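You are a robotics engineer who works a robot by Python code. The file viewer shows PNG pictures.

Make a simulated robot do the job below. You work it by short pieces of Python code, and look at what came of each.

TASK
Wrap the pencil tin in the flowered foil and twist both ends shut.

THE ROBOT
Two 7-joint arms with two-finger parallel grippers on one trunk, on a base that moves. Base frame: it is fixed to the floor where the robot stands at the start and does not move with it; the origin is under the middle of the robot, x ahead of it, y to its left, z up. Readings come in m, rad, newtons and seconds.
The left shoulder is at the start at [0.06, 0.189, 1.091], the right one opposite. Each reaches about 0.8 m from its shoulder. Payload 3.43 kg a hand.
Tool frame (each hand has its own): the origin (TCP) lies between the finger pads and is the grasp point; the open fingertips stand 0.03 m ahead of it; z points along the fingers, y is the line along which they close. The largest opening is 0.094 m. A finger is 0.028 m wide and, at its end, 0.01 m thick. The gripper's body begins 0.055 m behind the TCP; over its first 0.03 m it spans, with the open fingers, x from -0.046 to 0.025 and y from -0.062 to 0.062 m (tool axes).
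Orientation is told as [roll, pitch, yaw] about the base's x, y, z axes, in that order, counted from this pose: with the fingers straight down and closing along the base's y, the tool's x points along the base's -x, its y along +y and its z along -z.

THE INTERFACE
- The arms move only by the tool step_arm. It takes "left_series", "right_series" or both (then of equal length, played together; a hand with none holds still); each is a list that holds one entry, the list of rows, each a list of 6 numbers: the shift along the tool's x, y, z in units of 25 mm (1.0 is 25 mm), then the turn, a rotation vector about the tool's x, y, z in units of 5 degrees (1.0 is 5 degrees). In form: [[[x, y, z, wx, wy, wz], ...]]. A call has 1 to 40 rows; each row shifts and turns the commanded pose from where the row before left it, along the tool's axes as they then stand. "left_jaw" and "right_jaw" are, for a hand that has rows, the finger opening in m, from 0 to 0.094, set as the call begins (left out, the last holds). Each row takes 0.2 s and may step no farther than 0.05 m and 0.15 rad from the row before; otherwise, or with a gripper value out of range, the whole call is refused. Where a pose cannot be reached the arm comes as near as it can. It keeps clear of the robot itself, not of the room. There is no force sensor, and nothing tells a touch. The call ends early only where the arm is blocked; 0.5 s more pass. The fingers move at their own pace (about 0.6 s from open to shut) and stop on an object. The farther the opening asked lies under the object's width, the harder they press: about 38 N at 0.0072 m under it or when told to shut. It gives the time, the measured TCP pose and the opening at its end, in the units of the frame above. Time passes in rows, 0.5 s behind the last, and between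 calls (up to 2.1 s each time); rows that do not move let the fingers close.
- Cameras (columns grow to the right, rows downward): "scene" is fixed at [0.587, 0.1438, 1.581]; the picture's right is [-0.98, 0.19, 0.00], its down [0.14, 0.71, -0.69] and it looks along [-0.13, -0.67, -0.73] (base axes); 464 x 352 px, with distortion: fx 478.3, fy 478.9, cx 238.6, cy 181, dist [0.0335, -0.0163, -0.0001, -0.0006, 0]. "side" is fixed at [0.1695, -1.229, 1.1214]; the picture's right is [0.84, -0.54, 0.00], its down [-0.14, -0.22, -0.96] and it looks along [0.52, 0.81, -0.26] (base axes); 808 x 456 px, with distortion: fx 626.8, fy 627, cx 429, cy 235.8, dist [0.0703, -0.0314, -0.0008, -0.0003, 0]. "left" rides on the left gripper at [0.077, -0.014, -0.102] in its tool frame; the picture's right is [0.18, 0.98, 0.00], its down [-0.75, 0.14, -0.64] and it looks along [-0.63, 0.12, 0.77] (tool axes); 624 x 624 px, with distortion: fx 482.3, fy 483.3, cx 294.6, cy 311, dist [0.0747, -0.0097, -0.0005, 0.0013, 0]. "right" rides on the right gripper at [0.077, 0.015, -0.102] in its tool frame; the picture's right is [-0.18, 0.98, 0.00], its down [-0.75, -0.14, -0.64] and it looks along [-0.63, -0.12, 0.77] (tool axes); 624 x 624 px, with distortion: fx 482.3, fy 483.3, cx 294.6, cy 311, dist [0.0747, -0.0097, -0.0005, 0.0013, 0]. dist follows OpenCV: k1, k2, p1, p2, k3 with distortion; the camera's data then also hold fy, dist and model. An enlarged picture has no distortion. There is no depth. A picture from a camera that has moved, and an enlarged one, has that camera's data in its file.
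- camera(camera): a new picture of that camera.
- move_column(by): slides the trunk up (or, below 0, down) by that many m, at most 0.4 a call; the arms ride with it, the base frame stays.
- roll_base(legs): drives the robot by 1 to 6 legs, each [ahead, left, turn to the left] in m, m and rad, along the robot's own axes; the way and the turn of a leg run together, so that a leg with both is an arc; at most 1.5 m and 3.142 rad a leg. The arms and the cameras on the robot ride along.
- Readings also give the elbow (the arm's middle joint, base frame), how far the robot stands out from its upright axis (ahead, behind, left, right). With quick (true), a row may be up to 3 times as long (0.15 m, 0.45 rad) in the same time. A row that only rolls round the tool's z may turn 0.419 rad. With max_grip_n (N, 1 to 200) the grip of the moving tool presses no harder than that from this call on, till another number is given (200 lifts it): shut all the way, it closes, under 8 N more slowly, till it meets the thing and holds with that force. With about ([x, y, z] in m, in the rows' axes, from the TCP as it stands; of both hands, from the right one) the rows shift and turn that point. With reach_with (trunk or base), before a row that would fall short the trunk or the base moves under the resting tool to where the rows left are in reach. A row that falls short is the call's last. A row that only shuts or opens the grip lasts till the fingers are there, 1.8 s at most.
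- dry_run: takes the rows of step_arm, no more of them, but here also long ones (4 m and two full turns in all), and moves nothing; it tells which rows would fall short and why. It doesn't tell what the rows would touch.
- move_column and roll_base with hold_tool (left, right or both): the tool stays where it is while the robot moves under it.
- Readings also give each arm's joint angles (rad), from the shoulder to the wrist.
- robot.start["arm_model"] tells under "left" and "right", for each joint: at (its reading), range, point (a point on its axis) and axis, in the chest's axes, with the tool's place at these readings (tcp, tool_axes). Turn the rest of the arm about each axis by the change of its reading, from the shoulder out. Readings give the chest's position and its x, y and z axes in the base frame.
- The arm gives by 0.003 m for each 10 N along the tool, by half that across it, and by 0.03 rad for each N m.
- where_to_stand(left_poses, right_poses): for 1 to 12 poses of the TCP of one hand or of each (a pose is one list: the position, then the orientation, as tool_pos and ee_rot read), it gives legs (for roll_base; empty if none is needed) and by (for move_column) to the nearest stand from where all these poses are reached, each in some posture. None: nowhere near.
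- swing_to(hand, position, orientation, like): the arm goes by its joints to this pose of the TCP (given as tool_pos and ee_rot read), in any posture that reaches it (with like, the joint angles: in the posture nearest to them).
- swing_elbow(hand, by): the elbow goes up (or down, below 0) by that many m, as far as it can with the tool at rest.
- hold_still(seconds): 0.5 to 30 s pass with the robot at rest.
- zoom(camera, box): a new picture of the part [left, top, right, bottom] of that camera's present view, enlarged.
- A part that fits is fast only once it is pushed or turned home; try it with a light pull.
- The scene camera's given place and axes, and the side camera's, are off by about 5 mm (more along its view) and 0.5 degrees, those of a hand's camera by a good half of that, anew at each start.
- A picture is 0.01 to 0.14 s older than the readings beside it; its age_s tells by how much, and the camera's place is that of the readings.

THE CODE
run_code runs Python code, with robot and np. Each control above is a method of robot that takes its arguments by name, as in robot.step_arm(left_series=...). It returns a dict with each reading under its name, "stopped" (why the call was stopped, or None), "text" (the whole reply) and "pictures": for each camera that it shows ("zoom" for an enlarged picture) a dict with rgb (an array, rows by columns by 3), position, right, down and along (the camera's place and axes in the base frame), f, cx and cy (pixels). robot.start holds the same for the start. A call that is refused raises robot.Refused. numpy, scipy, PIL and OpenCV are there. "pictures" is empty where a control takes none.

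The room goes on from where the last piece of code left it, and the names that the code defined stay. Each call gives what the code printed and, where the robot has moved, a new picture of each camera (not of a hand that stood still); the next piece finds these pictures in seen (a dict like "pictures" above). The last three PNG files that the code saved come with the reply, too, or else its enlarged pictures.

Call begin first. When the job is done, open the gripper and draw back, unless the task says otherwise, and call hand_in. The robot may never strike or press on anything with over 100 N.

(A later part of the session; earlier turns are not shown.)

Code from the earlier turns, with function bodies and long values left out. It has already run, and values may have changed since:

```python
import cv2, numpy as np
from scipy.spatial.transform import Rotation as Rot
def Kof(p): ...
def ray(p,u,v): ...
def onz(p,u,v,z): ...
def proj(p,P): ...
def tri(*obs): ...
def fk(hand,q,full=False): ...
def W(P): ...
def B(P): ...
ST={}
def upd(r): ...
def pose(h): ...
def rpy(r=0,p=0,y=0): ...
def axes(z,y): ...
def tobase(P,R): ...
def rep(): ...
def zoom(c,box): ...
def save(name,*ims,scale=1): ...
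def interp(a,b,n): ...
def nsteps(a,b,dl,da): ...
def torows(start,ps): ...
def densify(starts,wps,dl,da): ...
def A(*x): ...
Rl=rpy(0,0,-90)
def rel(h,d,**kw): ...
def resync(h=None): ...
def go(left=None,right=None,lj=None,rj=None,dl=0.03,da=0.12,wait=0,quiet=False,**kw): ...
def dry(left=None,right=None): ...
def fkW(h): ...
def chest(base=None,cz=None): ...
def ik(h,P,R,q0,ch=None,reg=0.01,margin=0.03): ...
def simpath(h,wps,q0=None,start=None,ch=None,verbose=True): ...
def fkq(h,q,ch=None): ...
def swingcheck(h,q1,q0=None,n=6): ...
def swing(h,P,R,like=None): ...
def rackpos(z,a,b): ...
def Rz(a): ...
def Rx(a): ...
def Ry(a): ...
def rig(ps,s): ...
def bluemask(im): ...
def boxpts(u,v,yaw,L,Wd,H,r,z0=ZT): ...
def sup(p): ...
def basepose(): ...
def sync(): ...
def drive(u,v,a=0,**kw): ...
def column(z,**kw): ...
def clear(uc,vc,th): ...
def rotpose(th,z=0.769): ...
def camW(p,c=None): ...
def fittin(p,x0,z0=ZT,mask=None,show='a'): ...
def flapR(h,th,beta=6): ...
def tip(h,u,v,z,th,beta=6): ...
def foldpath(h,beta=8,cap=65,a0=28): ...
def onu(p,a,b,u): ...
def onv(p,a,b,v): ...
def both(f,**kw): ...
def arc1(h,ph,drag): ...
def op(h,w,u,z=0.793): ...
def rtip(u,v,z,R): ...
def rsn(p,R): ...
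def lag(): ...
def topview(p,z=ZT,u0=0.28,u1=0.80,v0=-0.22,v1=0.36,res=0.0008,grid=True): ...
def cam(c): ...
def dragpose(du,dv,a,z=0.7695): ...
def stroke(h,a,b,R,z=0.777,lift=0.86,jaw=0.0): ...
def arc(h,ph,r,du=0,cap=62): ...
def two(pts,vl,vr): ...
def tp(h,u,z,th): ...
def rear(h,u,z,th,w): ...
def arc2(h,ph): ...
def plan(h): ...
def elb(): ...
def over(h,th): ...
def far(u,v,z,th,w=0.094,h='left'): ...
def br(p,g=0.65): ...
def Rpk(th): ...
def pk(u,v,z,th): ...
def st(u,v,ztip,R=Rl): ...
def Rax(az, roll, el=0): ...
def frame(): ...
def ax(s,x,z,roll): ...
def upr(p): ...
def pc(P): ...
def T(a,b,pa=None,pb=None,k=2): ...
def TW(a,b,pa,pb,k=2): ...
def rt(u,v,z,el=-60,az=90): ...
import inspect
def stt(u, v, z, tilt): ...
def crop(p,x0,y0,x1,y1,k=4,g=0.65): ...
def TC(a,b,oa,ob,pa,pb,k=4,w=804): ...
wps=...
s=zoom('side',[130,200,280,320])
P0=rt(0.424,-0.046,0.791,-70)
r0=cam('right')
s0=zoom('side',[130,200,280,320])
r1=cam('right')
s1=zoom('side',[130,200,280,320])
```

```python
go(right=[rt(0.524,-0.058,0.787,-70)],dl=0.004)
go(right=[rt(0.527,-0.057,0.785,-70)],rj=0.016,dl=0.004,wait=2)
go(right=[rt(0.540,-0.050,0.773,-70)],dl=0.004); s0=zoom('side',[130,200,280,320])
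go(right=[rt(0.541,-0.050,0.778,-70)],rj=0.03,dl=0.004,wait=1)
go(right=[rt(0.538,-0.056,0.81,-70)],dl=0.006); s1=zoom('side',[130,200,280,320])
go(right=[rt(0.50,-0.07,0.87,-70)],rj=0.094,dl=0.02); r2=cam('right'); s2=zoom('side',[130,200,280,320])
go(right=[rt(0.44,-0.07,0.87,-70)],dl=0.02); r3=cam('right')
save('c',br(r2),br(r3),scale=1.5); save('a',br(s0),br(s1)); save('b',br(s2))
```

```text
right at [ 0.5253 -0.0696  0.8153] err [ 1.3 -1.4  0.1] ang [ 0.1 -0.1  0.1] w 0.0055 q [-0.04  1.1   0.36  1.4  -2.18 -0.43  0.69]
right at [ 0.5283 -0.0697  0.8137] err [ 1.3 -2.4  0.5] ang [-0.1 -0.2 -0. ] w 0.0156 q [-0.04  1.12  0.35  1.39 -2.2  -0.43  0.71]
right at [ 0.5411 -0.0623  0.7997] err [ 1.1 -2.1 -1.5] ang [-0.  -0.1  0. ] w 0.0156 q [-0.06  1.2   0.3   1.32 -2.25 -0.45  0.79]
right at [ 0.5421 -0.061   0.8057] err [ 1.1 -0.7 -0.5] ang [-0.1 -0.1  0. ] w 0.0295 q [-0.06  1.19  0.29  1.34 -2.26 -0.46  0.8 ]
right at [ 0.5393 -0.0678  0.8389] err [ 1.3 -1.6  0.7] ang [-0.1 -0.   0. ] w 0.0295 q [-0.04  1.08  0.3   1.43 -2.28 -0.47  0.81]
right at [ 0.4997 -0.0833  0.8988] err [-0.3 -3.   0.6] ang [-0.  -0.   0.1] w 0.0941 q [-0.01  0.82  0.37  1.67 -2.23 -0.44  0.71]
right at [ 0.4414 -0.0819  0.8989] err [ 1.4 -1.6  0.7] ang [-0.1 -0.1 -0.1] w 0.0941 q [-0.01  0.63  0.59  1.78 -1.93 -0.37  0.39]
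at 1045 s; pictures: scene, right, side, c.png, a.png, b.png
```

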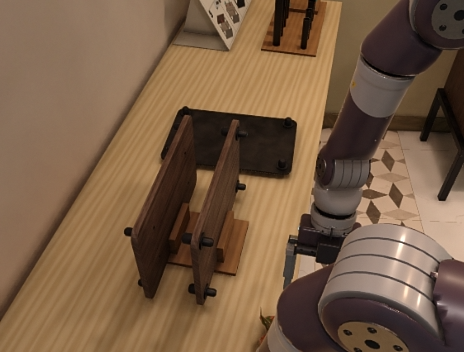

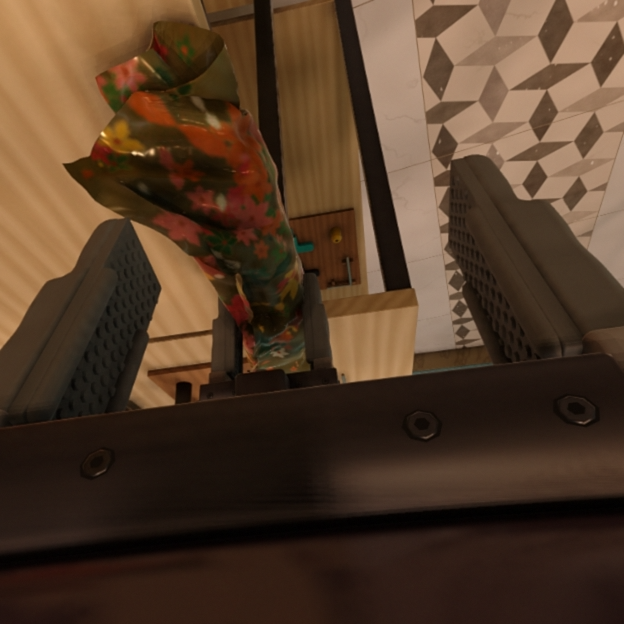

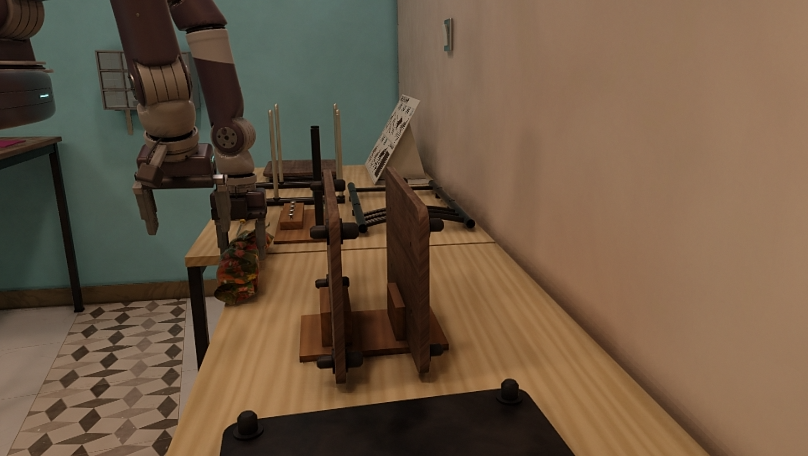

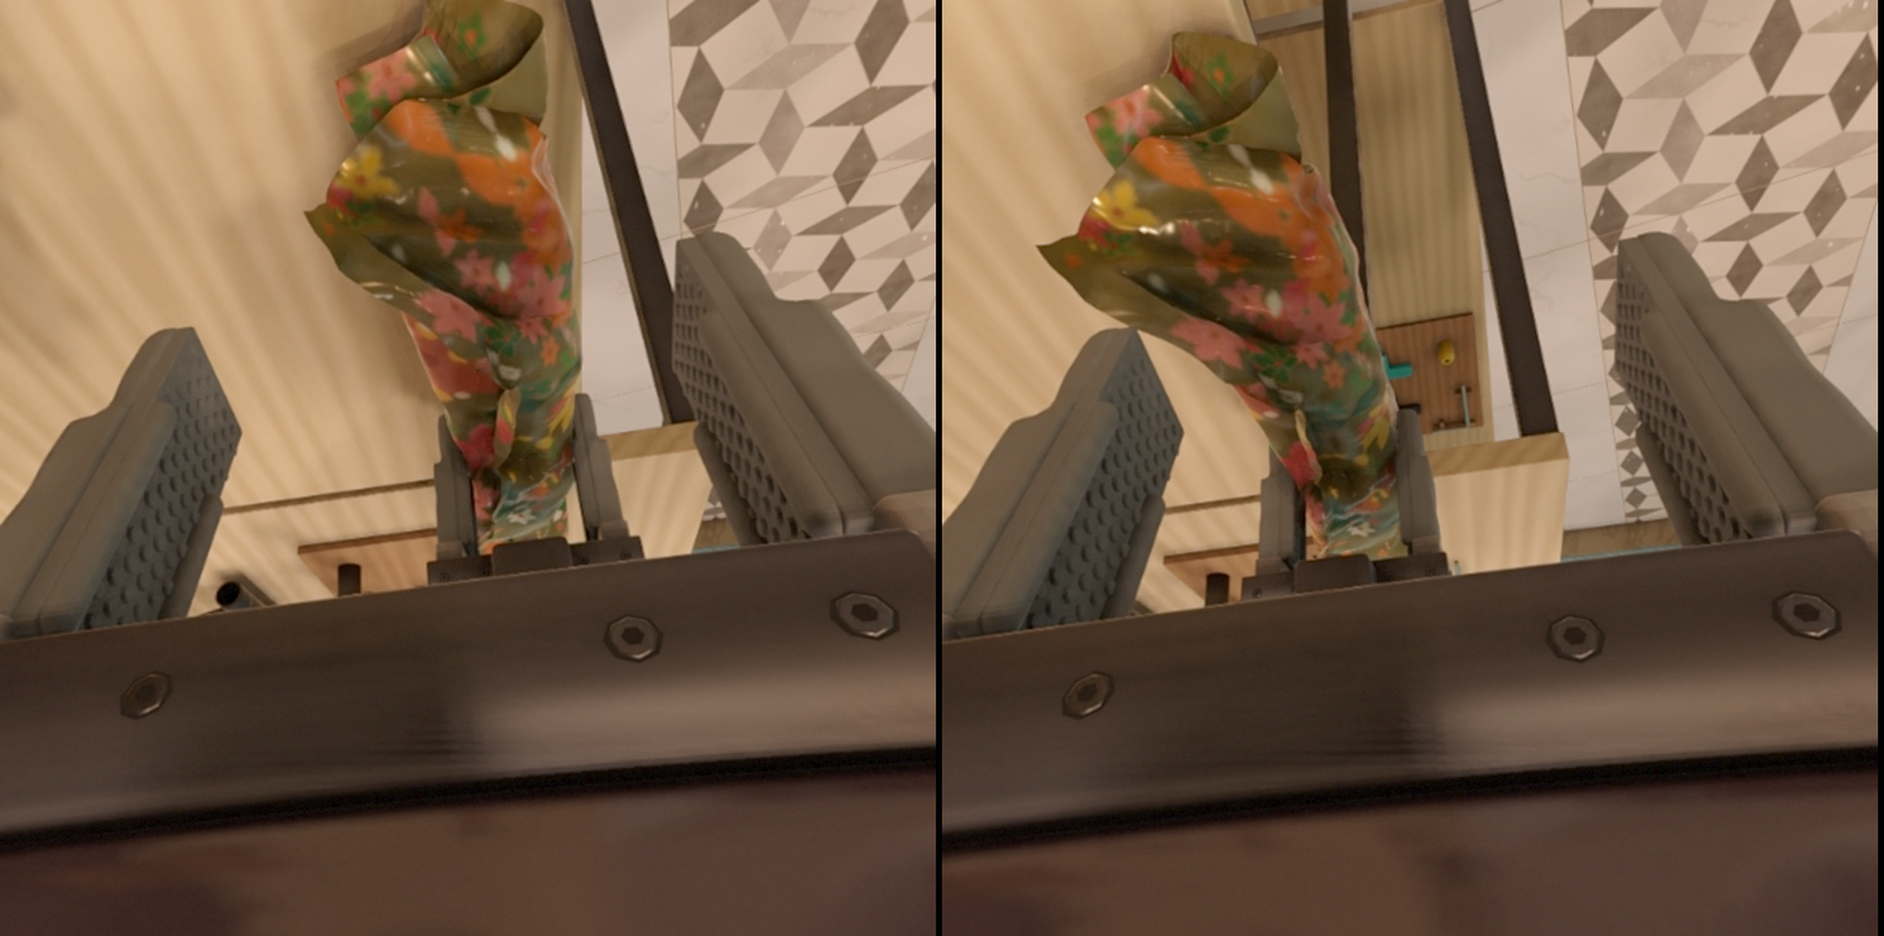

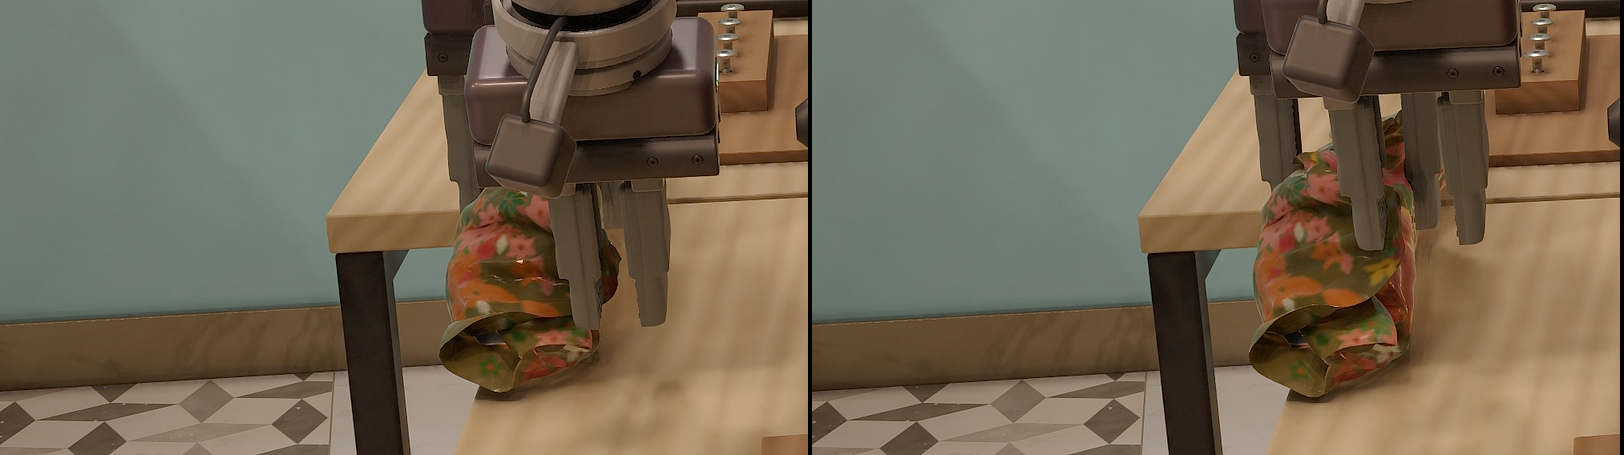

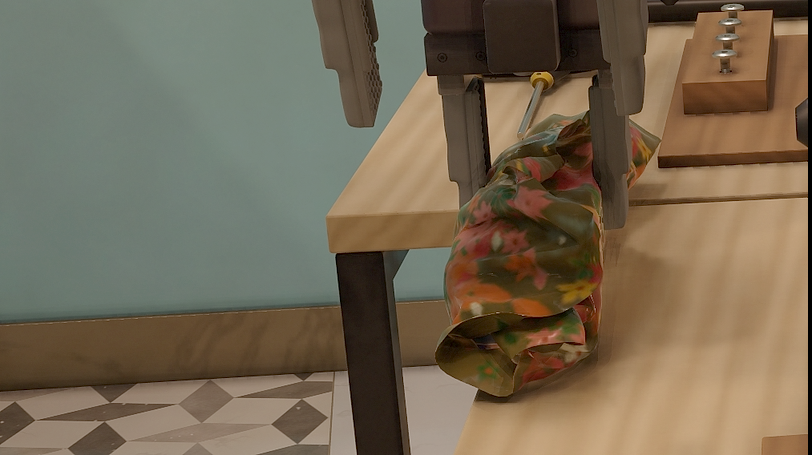

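```python
for n,a,b in [('corner',(304,212),(1036,246)),('yellow',(364,175),(1122,207)),('rimbot',(430,0),(1175,33)),('innerc',(337,82),(1087,117)),('white',(505,146),(1260,180)),('white2',(503,275),(1273,301)),('edge',(505,395),(1300,415)),('pink',(447,312),(1217,341))]:
    print(n,TW(a,(b[0]-942,b[1]),r2,r3,k=1.5))
def Ly(yaw): return Rot.from_euler('z',yaw+90,degrees=True).as_matrix()@Rl
print(basepose(),ST['chest position'])
print('right'); simpath('right',[rt(0.42,-0.16,0.95,-35,75),(A(0.36,-0.26,0.99),Rax(70,180))])
print('left'); wl=[(A(0.49,0.135,0.85),Rl),(A(0.46,0.12,1.035),Rl),(A(0.45,0.11,1.035),Ly(-45)),(A(0.45,0.10,1.035),Ly(0)),(A(0.46,0.09,1.035),Ly(40)),(A(0.475,0.075,1.018),Ly(75))]
simpath('left',wl)
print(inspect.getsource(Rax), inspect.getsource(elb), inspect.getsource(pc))
```

```text
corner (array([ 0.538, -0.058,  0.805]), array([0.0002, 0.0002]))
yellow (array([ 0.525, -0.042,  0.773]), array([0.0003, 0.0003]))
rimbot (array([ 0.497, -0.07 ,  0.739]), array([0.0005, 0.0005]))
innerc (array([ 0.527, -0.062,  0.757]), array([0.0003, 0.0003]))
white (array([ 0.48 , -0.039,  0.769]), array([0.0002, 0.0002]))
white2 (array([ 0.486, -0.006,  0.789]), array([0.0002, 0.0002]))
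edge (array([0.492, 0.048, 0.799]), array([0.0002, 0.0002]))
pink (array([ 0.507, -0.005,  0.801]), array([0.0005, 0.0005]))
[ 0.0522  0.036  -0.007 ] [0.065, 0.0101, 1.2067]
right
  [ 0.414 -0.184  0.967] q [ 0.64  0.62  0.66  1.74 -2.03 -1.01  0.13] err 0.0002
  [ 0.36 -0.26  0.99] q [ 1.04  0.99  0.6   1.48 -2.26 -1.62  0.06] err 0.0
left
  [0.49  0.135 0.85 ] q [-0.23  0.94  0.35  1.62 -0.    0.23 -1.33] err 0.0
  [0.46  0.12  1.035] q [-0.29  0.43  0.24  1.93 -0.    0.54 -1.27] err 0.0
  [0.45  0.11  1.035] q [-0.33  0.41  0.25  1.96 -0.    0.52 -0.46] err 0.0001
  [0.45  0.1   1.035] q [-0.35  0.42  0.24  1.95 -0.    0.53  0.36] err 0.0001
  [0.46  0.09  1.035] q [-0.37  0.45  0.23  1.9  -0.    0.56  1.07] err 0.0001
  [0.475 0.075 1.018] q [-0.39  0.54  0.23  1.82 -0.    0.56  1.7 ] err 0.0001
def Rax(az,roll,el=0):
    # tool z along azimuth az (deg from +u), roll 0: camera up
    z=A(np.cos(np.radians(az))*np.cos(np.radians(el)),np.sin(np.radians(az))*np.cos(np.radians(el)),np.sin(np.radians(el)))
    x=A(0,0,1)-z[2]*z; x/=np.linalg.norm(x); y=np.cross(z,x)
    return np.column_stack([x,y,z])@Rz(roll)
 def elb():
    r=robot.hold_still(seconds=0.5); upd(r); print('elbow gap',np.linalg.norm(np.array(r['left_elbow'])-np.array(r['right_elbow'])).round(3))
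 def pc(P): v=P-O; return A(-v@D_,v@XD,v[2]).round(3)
at 1045 s; pictures: none, as the robot has not moved
```

```python
go(right=[rt(0.42,-0.16,0.95,-35,75),(A(0.33,-0.30,0.99),Rax(65,180))])
go(left=(A(0.49,0.135,0.83),Rl),dl=0.006); s0=zoom('side',[130,170,290,320])
go(left=[wl[1]],dl=0.015); s1=zoom('side',[90,70,330,260]); r0=cam('right')
save('a',br(s0),br(s1)); save('c',br(r0))
```

```text
right at [ 0.331  -0.3018  0.9874] err [ 1.  -1.8 -2.6] ang [ 0.1 -0.1  0. ] w 0.0941 q [ 1.2   1.02  0.56  1.46 -2.33 -1.64  0.07]
left at [0.4899 0.1334 0.8306] err [-0.1 -1.6  0.6] ang [0.2 0.4 0.1] w 0.0562 q [-0.23  0.99  0.36  1.58  0.    0.22 -1.34]
left at [0.4615 0.1167 1.0349] err [ 1.5 -3.3 -0.1] ang [0.2 0.4 0.1] w 0.0562 q [-0.29  0.4   0.26  1.9   0.    0.58 -1.28]
at 1054 s; pictures: scene, right, left, side, a.png, c.png
```

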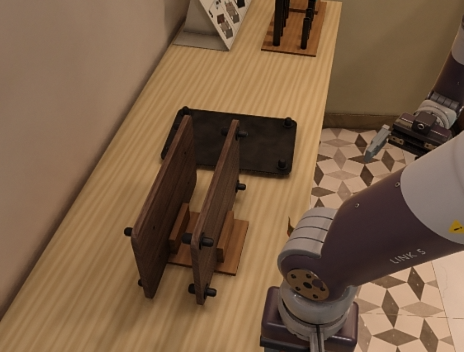

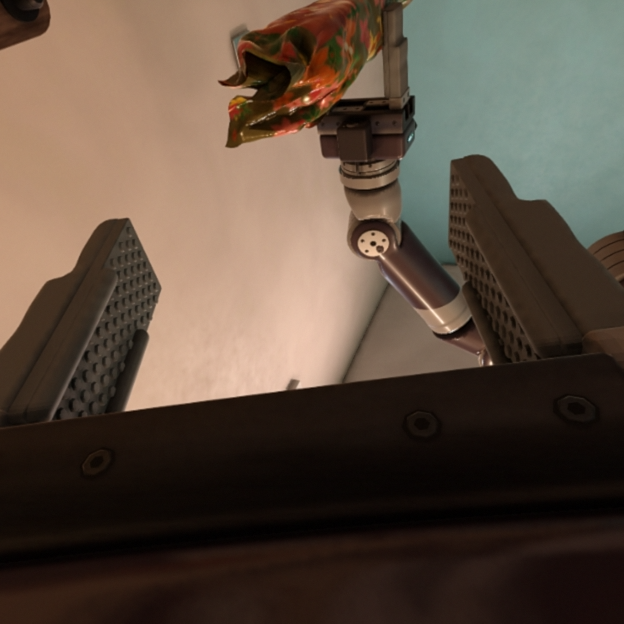

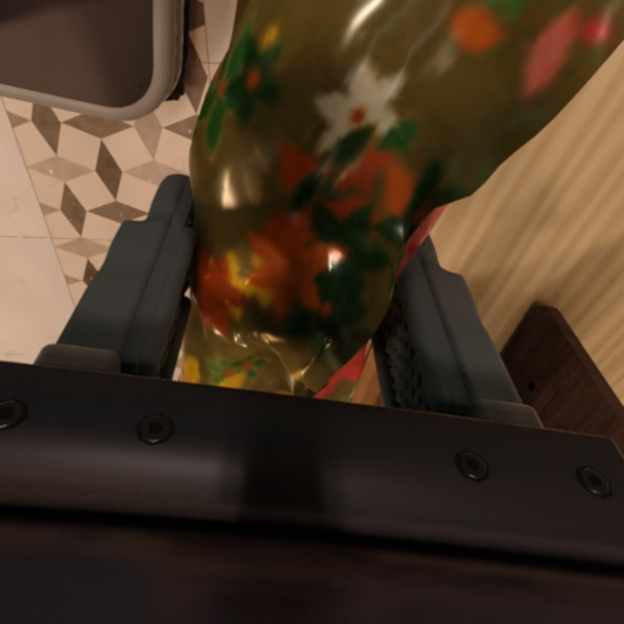

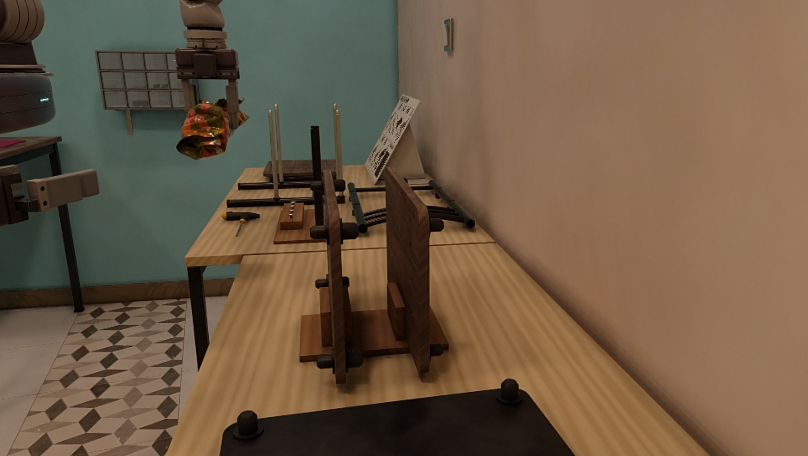

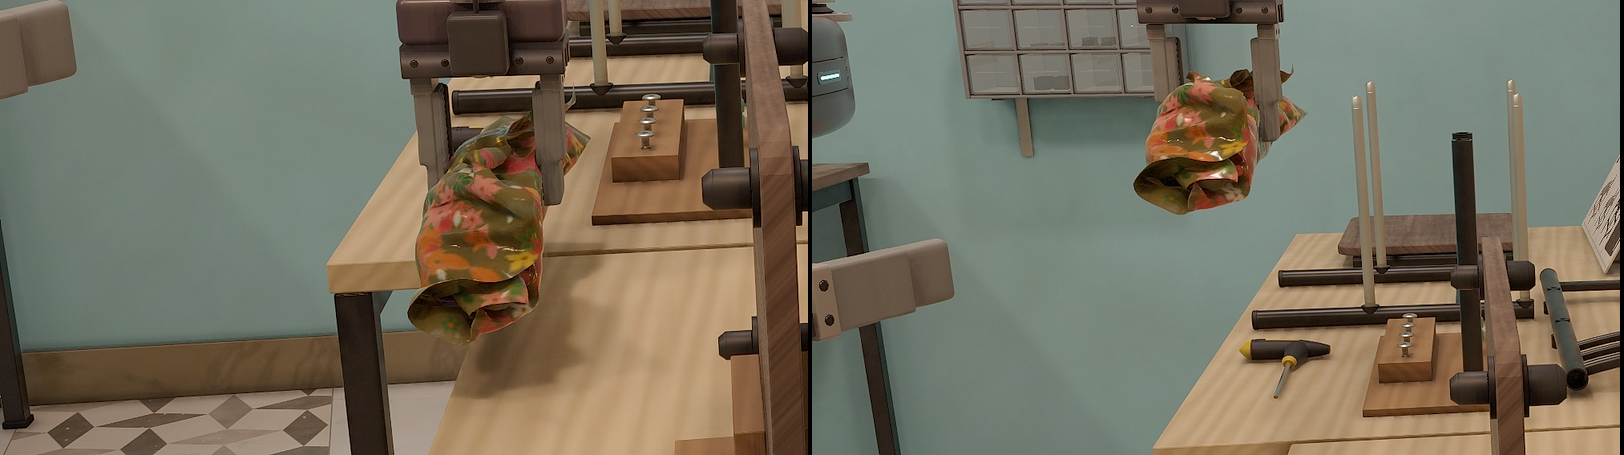

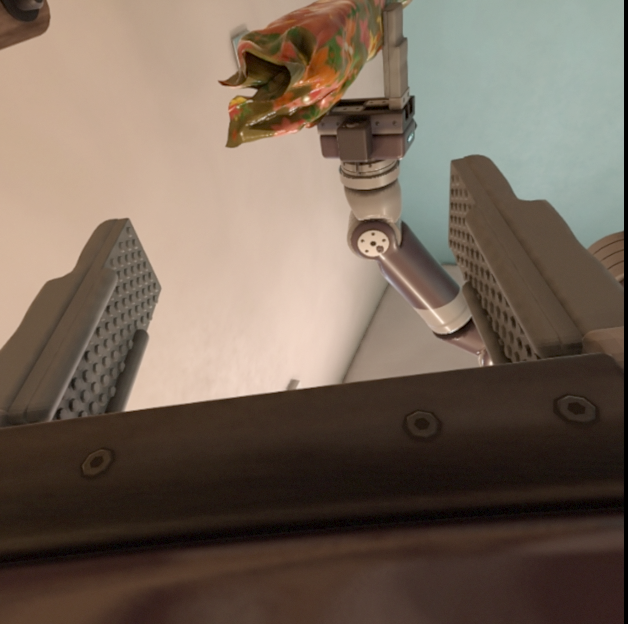

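```python
go(left=wl[2:4],dl=0.02,da=0.08); s0=zoom('side',[110,50,350,200])
save('a',br(s0),scale=2)
print(fkW('left')[0])
for u in (0.30,0.35,0.409,0.45,0.587,0.65): print(u, np.round(np.array(proj(s0,A(u,0.10,1.017)))*2))
```

```text
left at [0.4509 0.0968 1.0361] err [ 0.9 -3.2  1.1] ang [0.3 0.1 0.3] w 0.0562 q [-0.35  0.38  0.28  1.91 -0.    0.56  0.37]
[0.4494 0.0985 1.0379]
0.3 [[149. 465.]]
0.35 [[336. 462.]]
0.409 [[552. 458.]]
0.45 [[701. 456.]]
0.587 [[1184.  449.]]
0.65 [[1400.  446.]]
at 1059 s; pictures: scene, left, side, a.png
```

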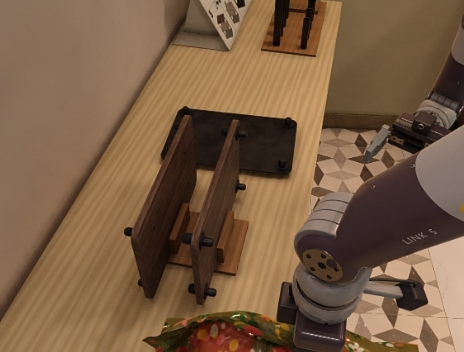

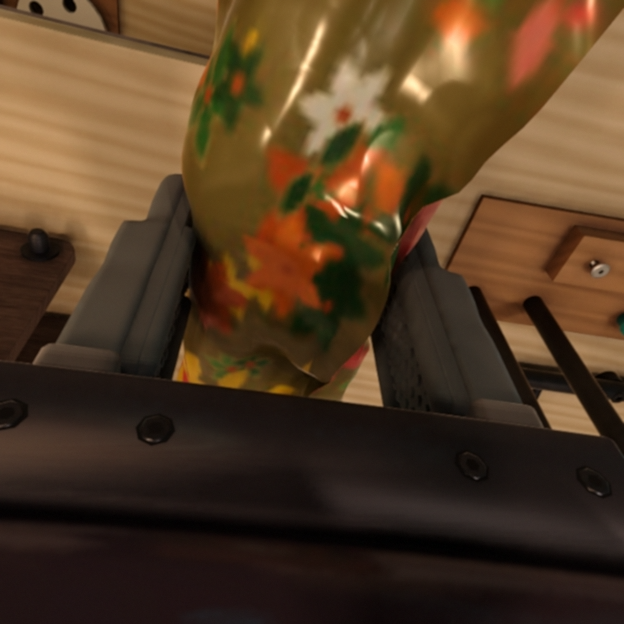

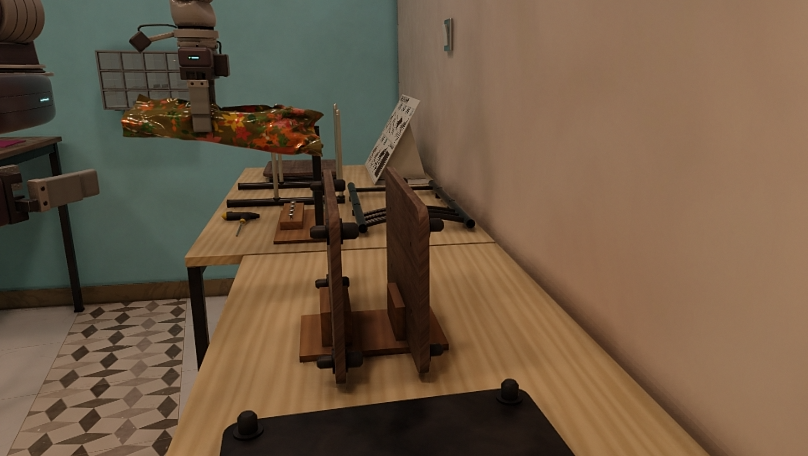

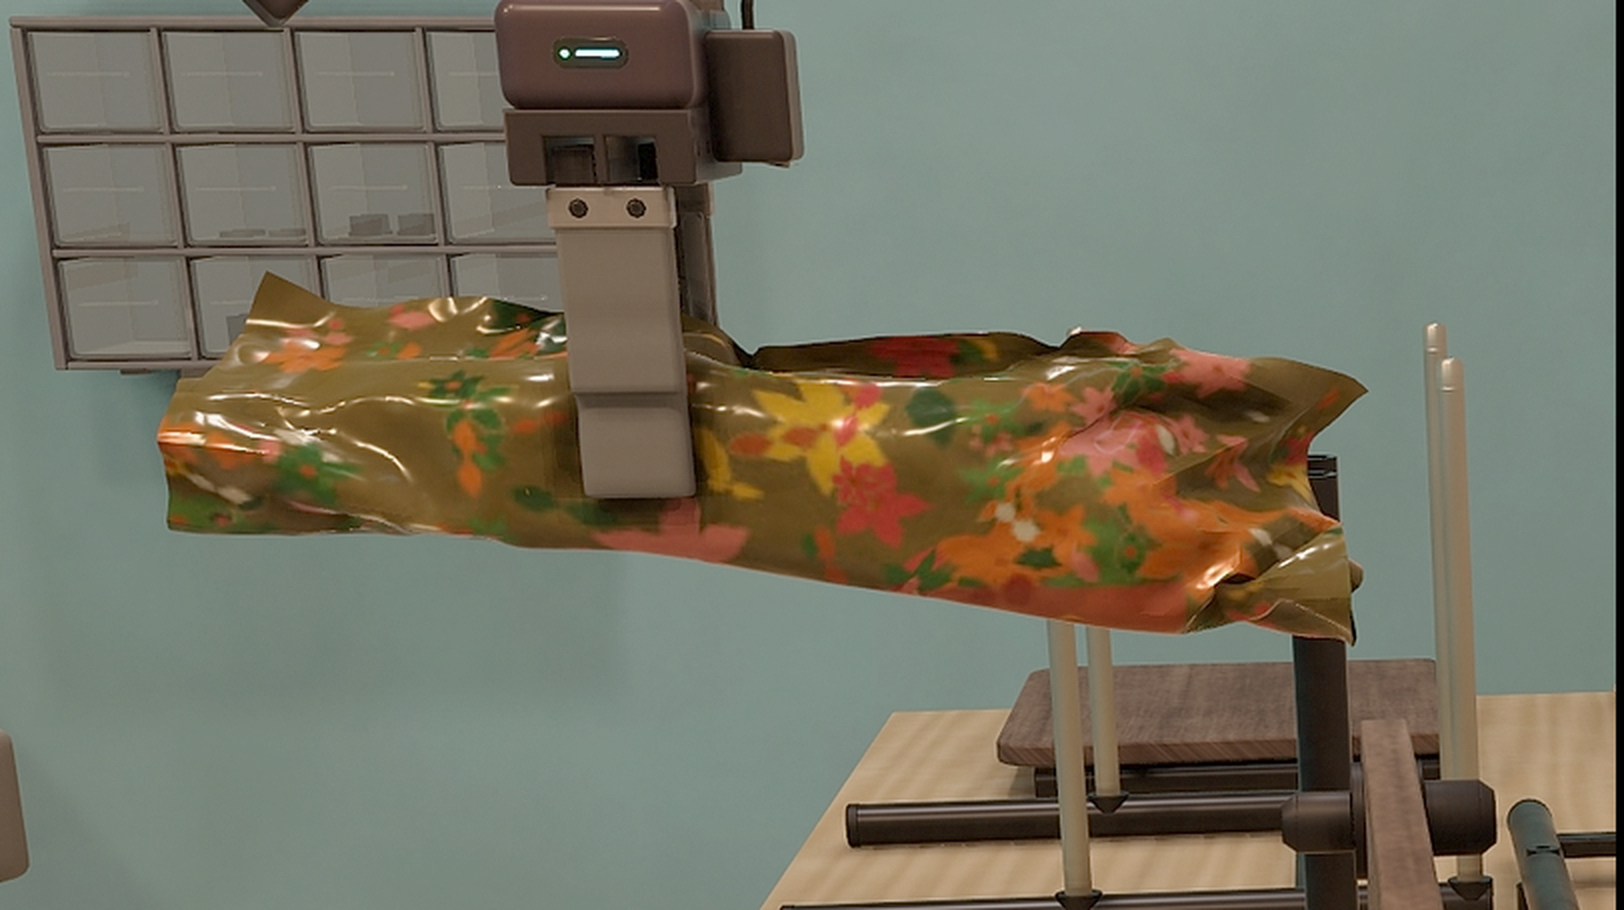

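```python
go(left=wl[3],lj=0.051,wait=3)
robot.hold_still(seconds=6)
s1=zoom('side',[110,50,350,200])
d=np.abs(s1['rgb'].astype(int)-s0['rgb'].astype(int)).sum(2).clip(0,255)
save('a',br(s1),np.repeat(d[:,:,None],3,2))
```

```text
left at [0.4503 0.098  1.0348] err [ 0.3 -2.  -0.2] ang [-0.   0.2  0.4] w 0.0562 q [-0.35  0.38  0.28  1.91  0.    0.57  0.35]
at 1066 s; pictures: scene, side, a.png
```

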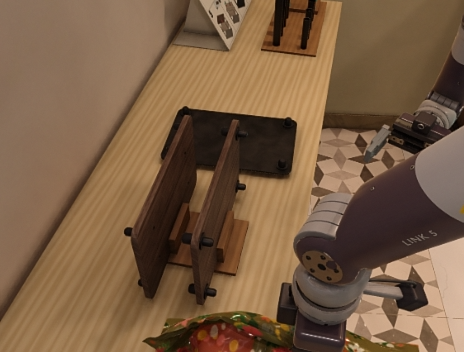

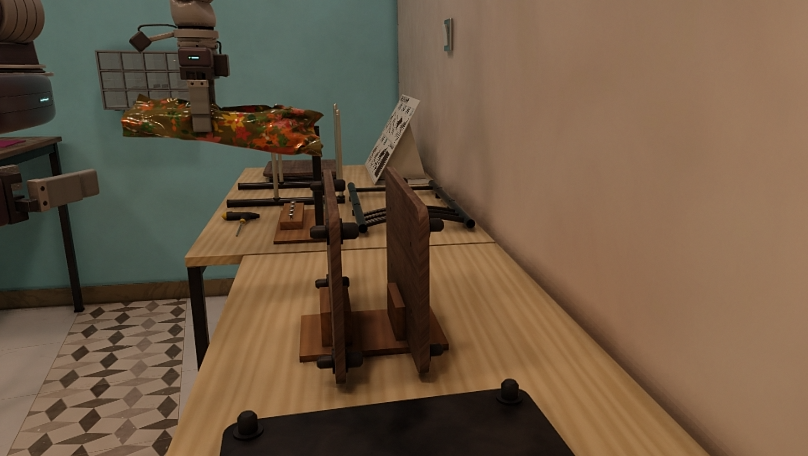

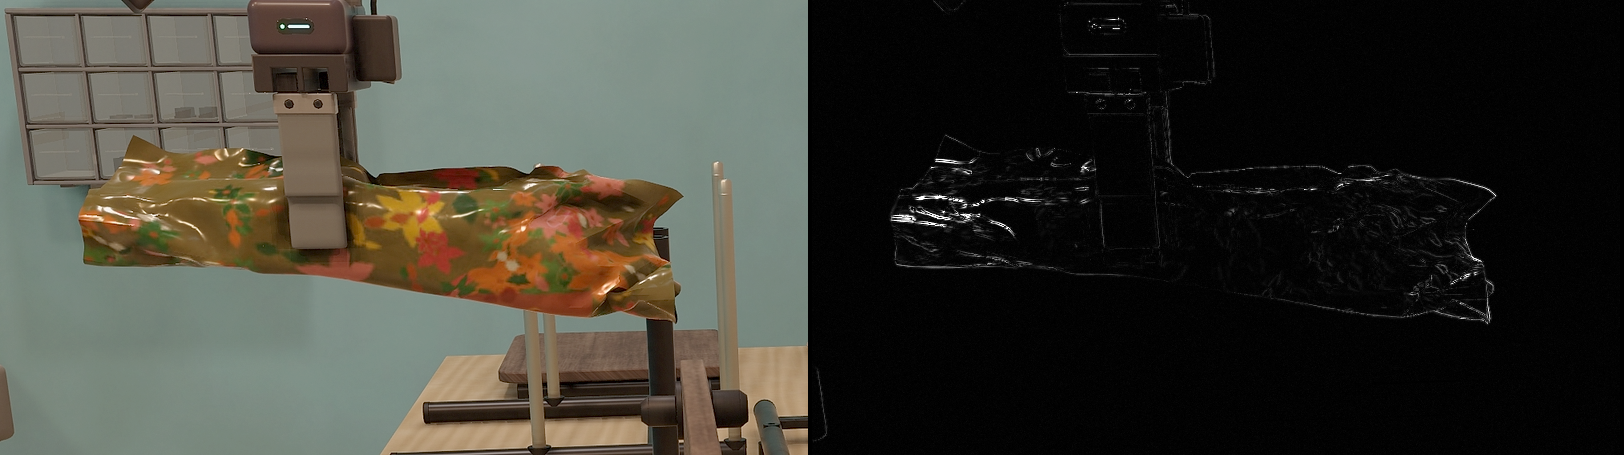

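```python
go(left=wl[4:],dl=0.02,da=0.08)
O,D_,XD=frame(); print(O,D_,XD)
wps=[ax(0.21,-0.03,-0.08,180),ax(0.21,0.03,-0.08,180),ax(0.15,0,0,180),ax(0.08,0,0,180),ax(0.06,0,0,180)]
simpath('right',wps)
go(right=wps[0]); r2=cam('right'); elb()
go(right=wps[1]); r3=cam('right'); s=zoom('side',[130,70,310,260])
save('c',br(r2),br(r3),scale=1.5); save('a',br(s))
```

```text
left at [0.4759 0.0729 1.0193] err [ 0.9 -2.1  1.3] ang [0.3 0.1 0.1] w 0.0562 q [-0.39  0.49  0.28  1.78 -0.    0.59  1.7 ]
[0.4743 0.0743 1.0029] [0.2588 0.9659 0.    ] [ 0.9659 -0.2588  0.    ]
  [ 0.383 -0.15   0.923] q [ 0.72  1.14  0.67  1.46 -2.03 -1.51 -0.11] err 0.0
  [ 0.441 -0.165  0.923] q [ 0.64  1.21  0.56  1.32 -1.96 -1.59  0.05] err 0.0
  [ 0.428 -0.1    1.003] q [ 0.5   0.87  0.67  1.67 -1.81 -1.56 -0.06] err 0.0
  [ 0.446 -0.032  1.003] q [ 0.26  0.86  0.69  1.69 -1.57 -1.57 -0.09] err 0.0
  [ 0.451 -0.013  1.003] q [ 0.19  0.86  0.69  1.69 -1.5  -1.58 -0.09] err 0.0
right at [ 0.3832 -0.1516  0.9228] err [-0.  -1.8 -0.1] ang [ 0.2 -0.2  0. ] w 0.0941 q [ 0.73  1.11  0.68  1.48 -2.04 -1.52 -0.12]
elbow gap 0.544
right at [ 0.4427 -0.1659  0.9223] err [ 1.6 -0.6 -0.6] ang [-0.  -0.1  0.2] w 0.0941 q [ 0.64  1.18  0.56  1.34 -1.96 -1.59  0.04]
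at 1073 s; pictures: scene, right, left, side, c.png, a.png
```

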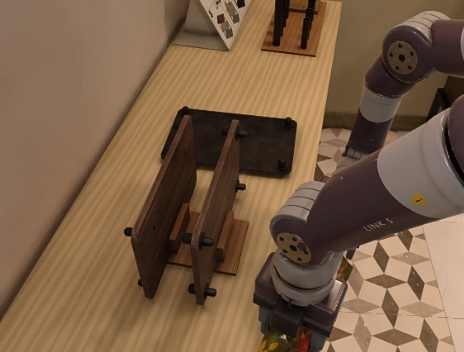

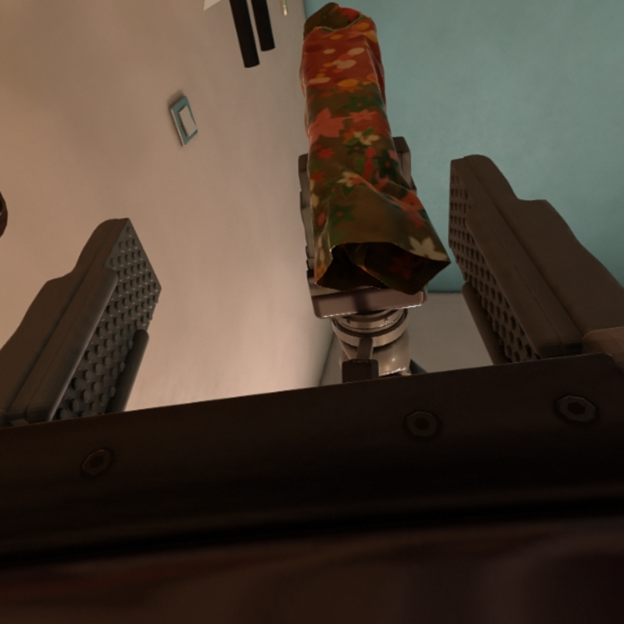

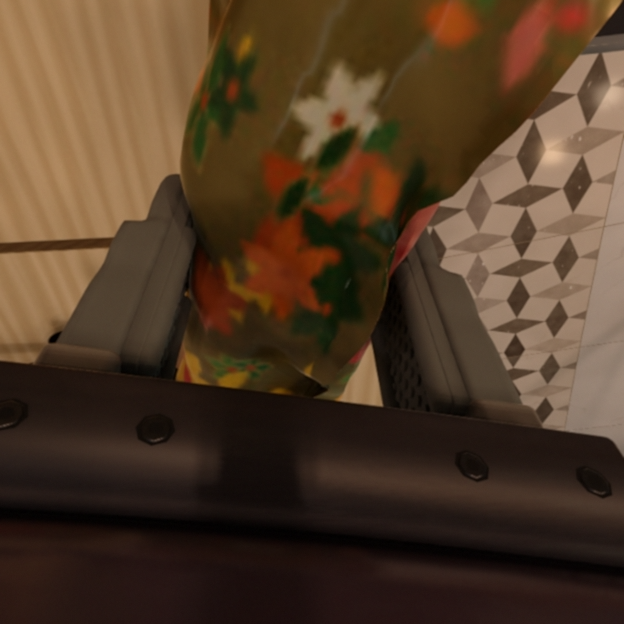

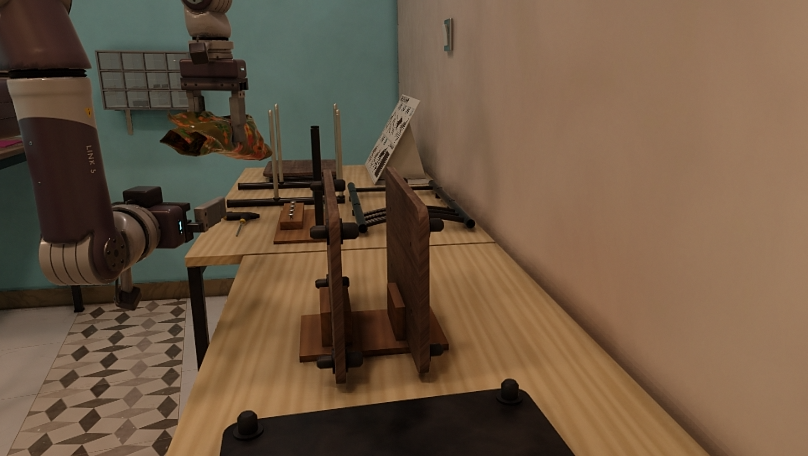

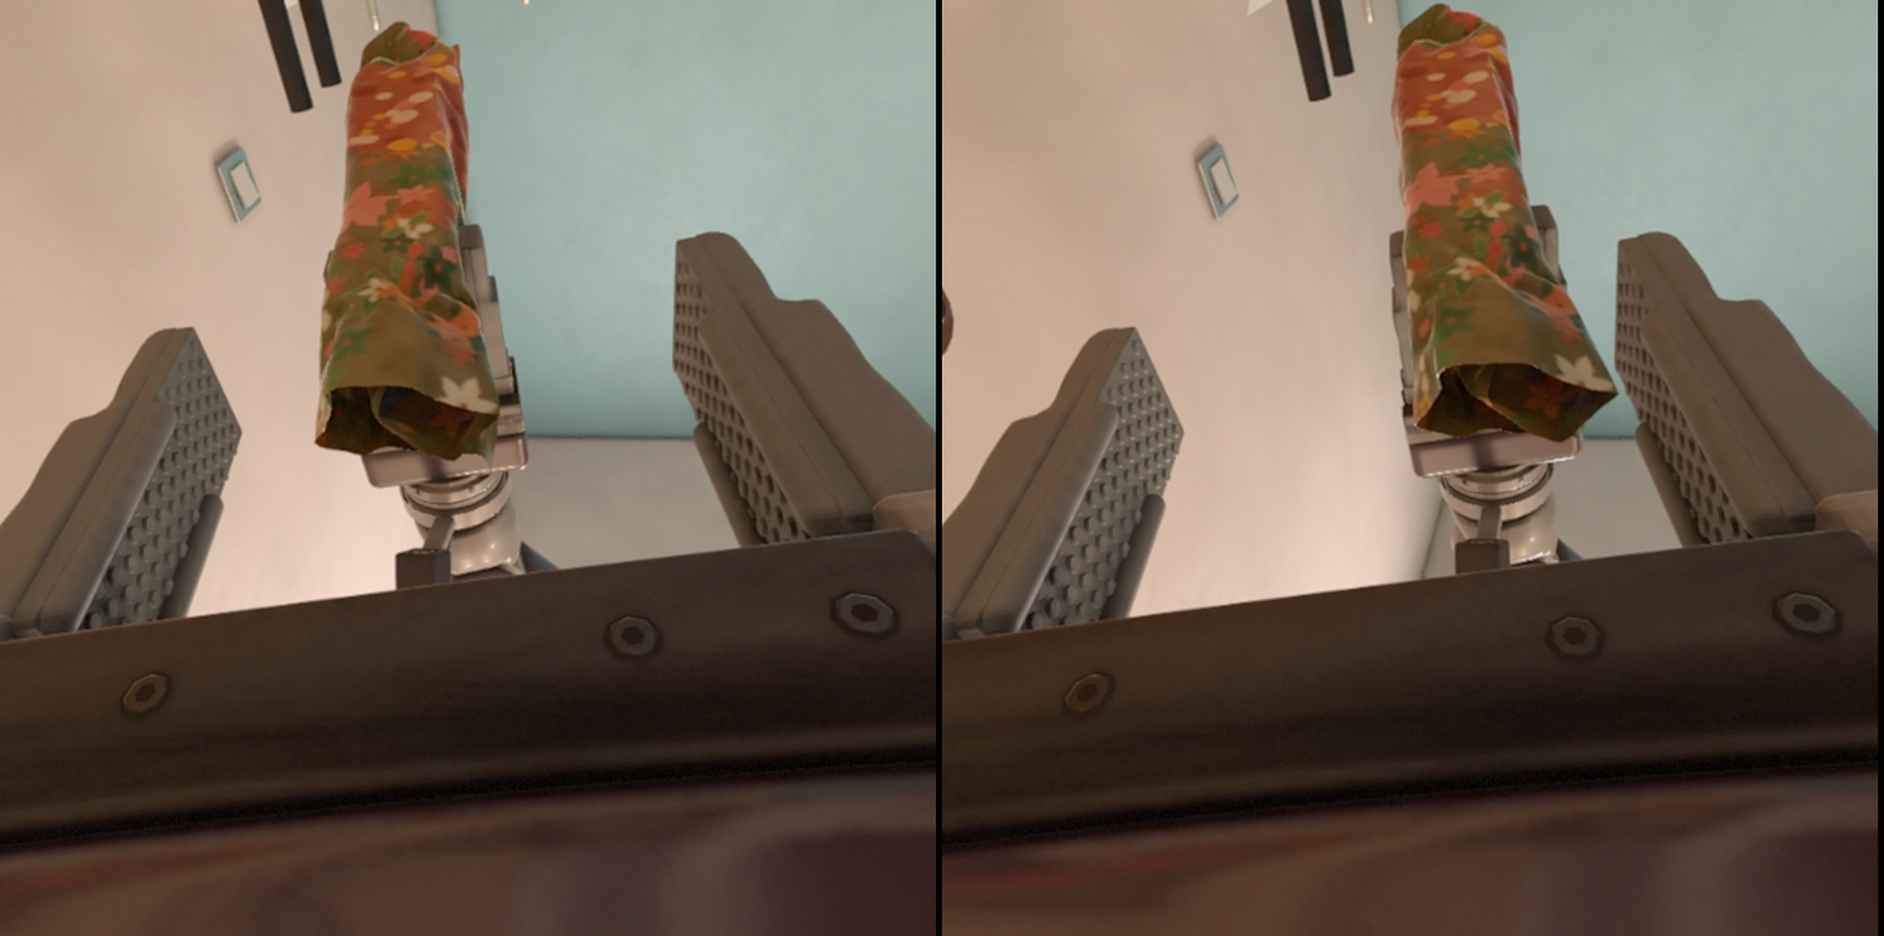

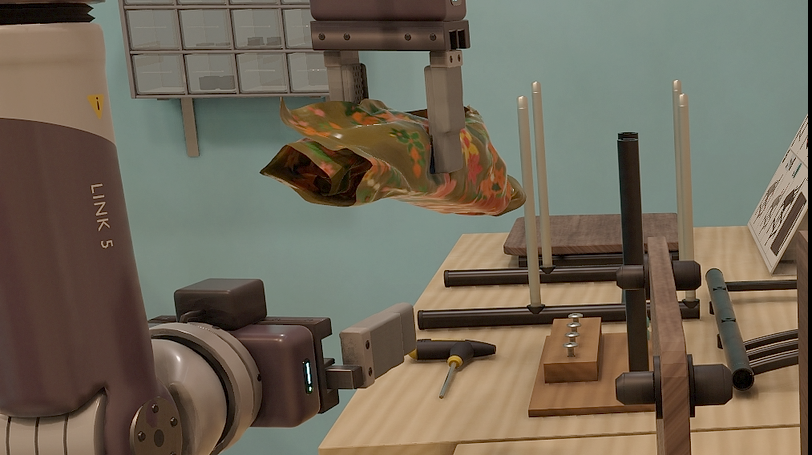

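```python
for n,a,b in [('left',(316,441),(1413,425)),('botL',(332,388),(1444,368)),('right',(498,413),(1618,393)),('innertop',(452,460),(1565,441)),('flower',(466,398),(1580,376)),('white2',(377,290),(1464,268)),('white3',(415,228),(1490,207)),('yel',(402,146),(1462,124))]:
    print(n,T(a,(b[0]-942,b[1]),r2,r3,k=1.5))
wps=[ax(0.22,0.0,-0.02,180),ax(0.22,-0.02,0.02,270),ax(0.22,-0.03,0.03,345)]
simpath('right',wps)
go(right=wps,da=0.14); r4=cam('right')
go(right=ax(0.22,0.03,0.03,345)); r5=cam('right')
save('c',br(r4),br(r5),scale=1.5)
```

```text
left (array([0.121, 0.036, 0.004]), array([0.0006, 0.0006]))
botL (array([ 0.127,  0.022, -0.023]), array([0.0005, 0.0005]))
right (array([ 0.133, -0.036, -0.006]), array([0.0005, 0.0005]))
innertop (array([ 0.139, -0.017,  0.008]), array([0.0002, 0.0002]))
flower (array([ 0.125, -0.025, -0.009]), array([0.0002, 0.0002]))
white2 (array([ 0.061,  0.009, -0.026]), array([0.0001, 0.0001]))
white3 (array([ 0.015, -0.007, -0.031]), array([0.0003, 0.0003]))
yel (array([-0.053, -0.002, -0.048]), array([0., 0.]))
  [ 0.41  -0.167  0.983] q [ 0.71  0.93  0.63  1.58 -2.02 -1.57 -0.  ] err 0.0
  [ 0.39  -0.162  1.023] q [ 0.74  0.87  0.48  1.85 -2.05 -1.54  1.52] err 0.0001
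  [ 0.381 -0.159  1.033] q [ 0.76  0.9   0.36  1.98 -2.06 -1.52  2.79] err 0.0001
right at [ 0.3812 -0.1607  1.0321] err [ 0.6 -1.4 -0.8] ang [-0.1  0.1  0.2] w 0.0941 q [ 0.76  0.89  0.37  1.97 -2.07 -1.52  2.8 ]
right at [ 0.4396 -0.1759  1.0341] err [ 1.  -1.   1.2] ang [-0.1 -0.2  0.3] w 0.0941 q [ 0.67  0.96  0.28  1.82 -1.99 -1.6   2.95]
at 1079 s; pictures: scene, right, side, c.png
```

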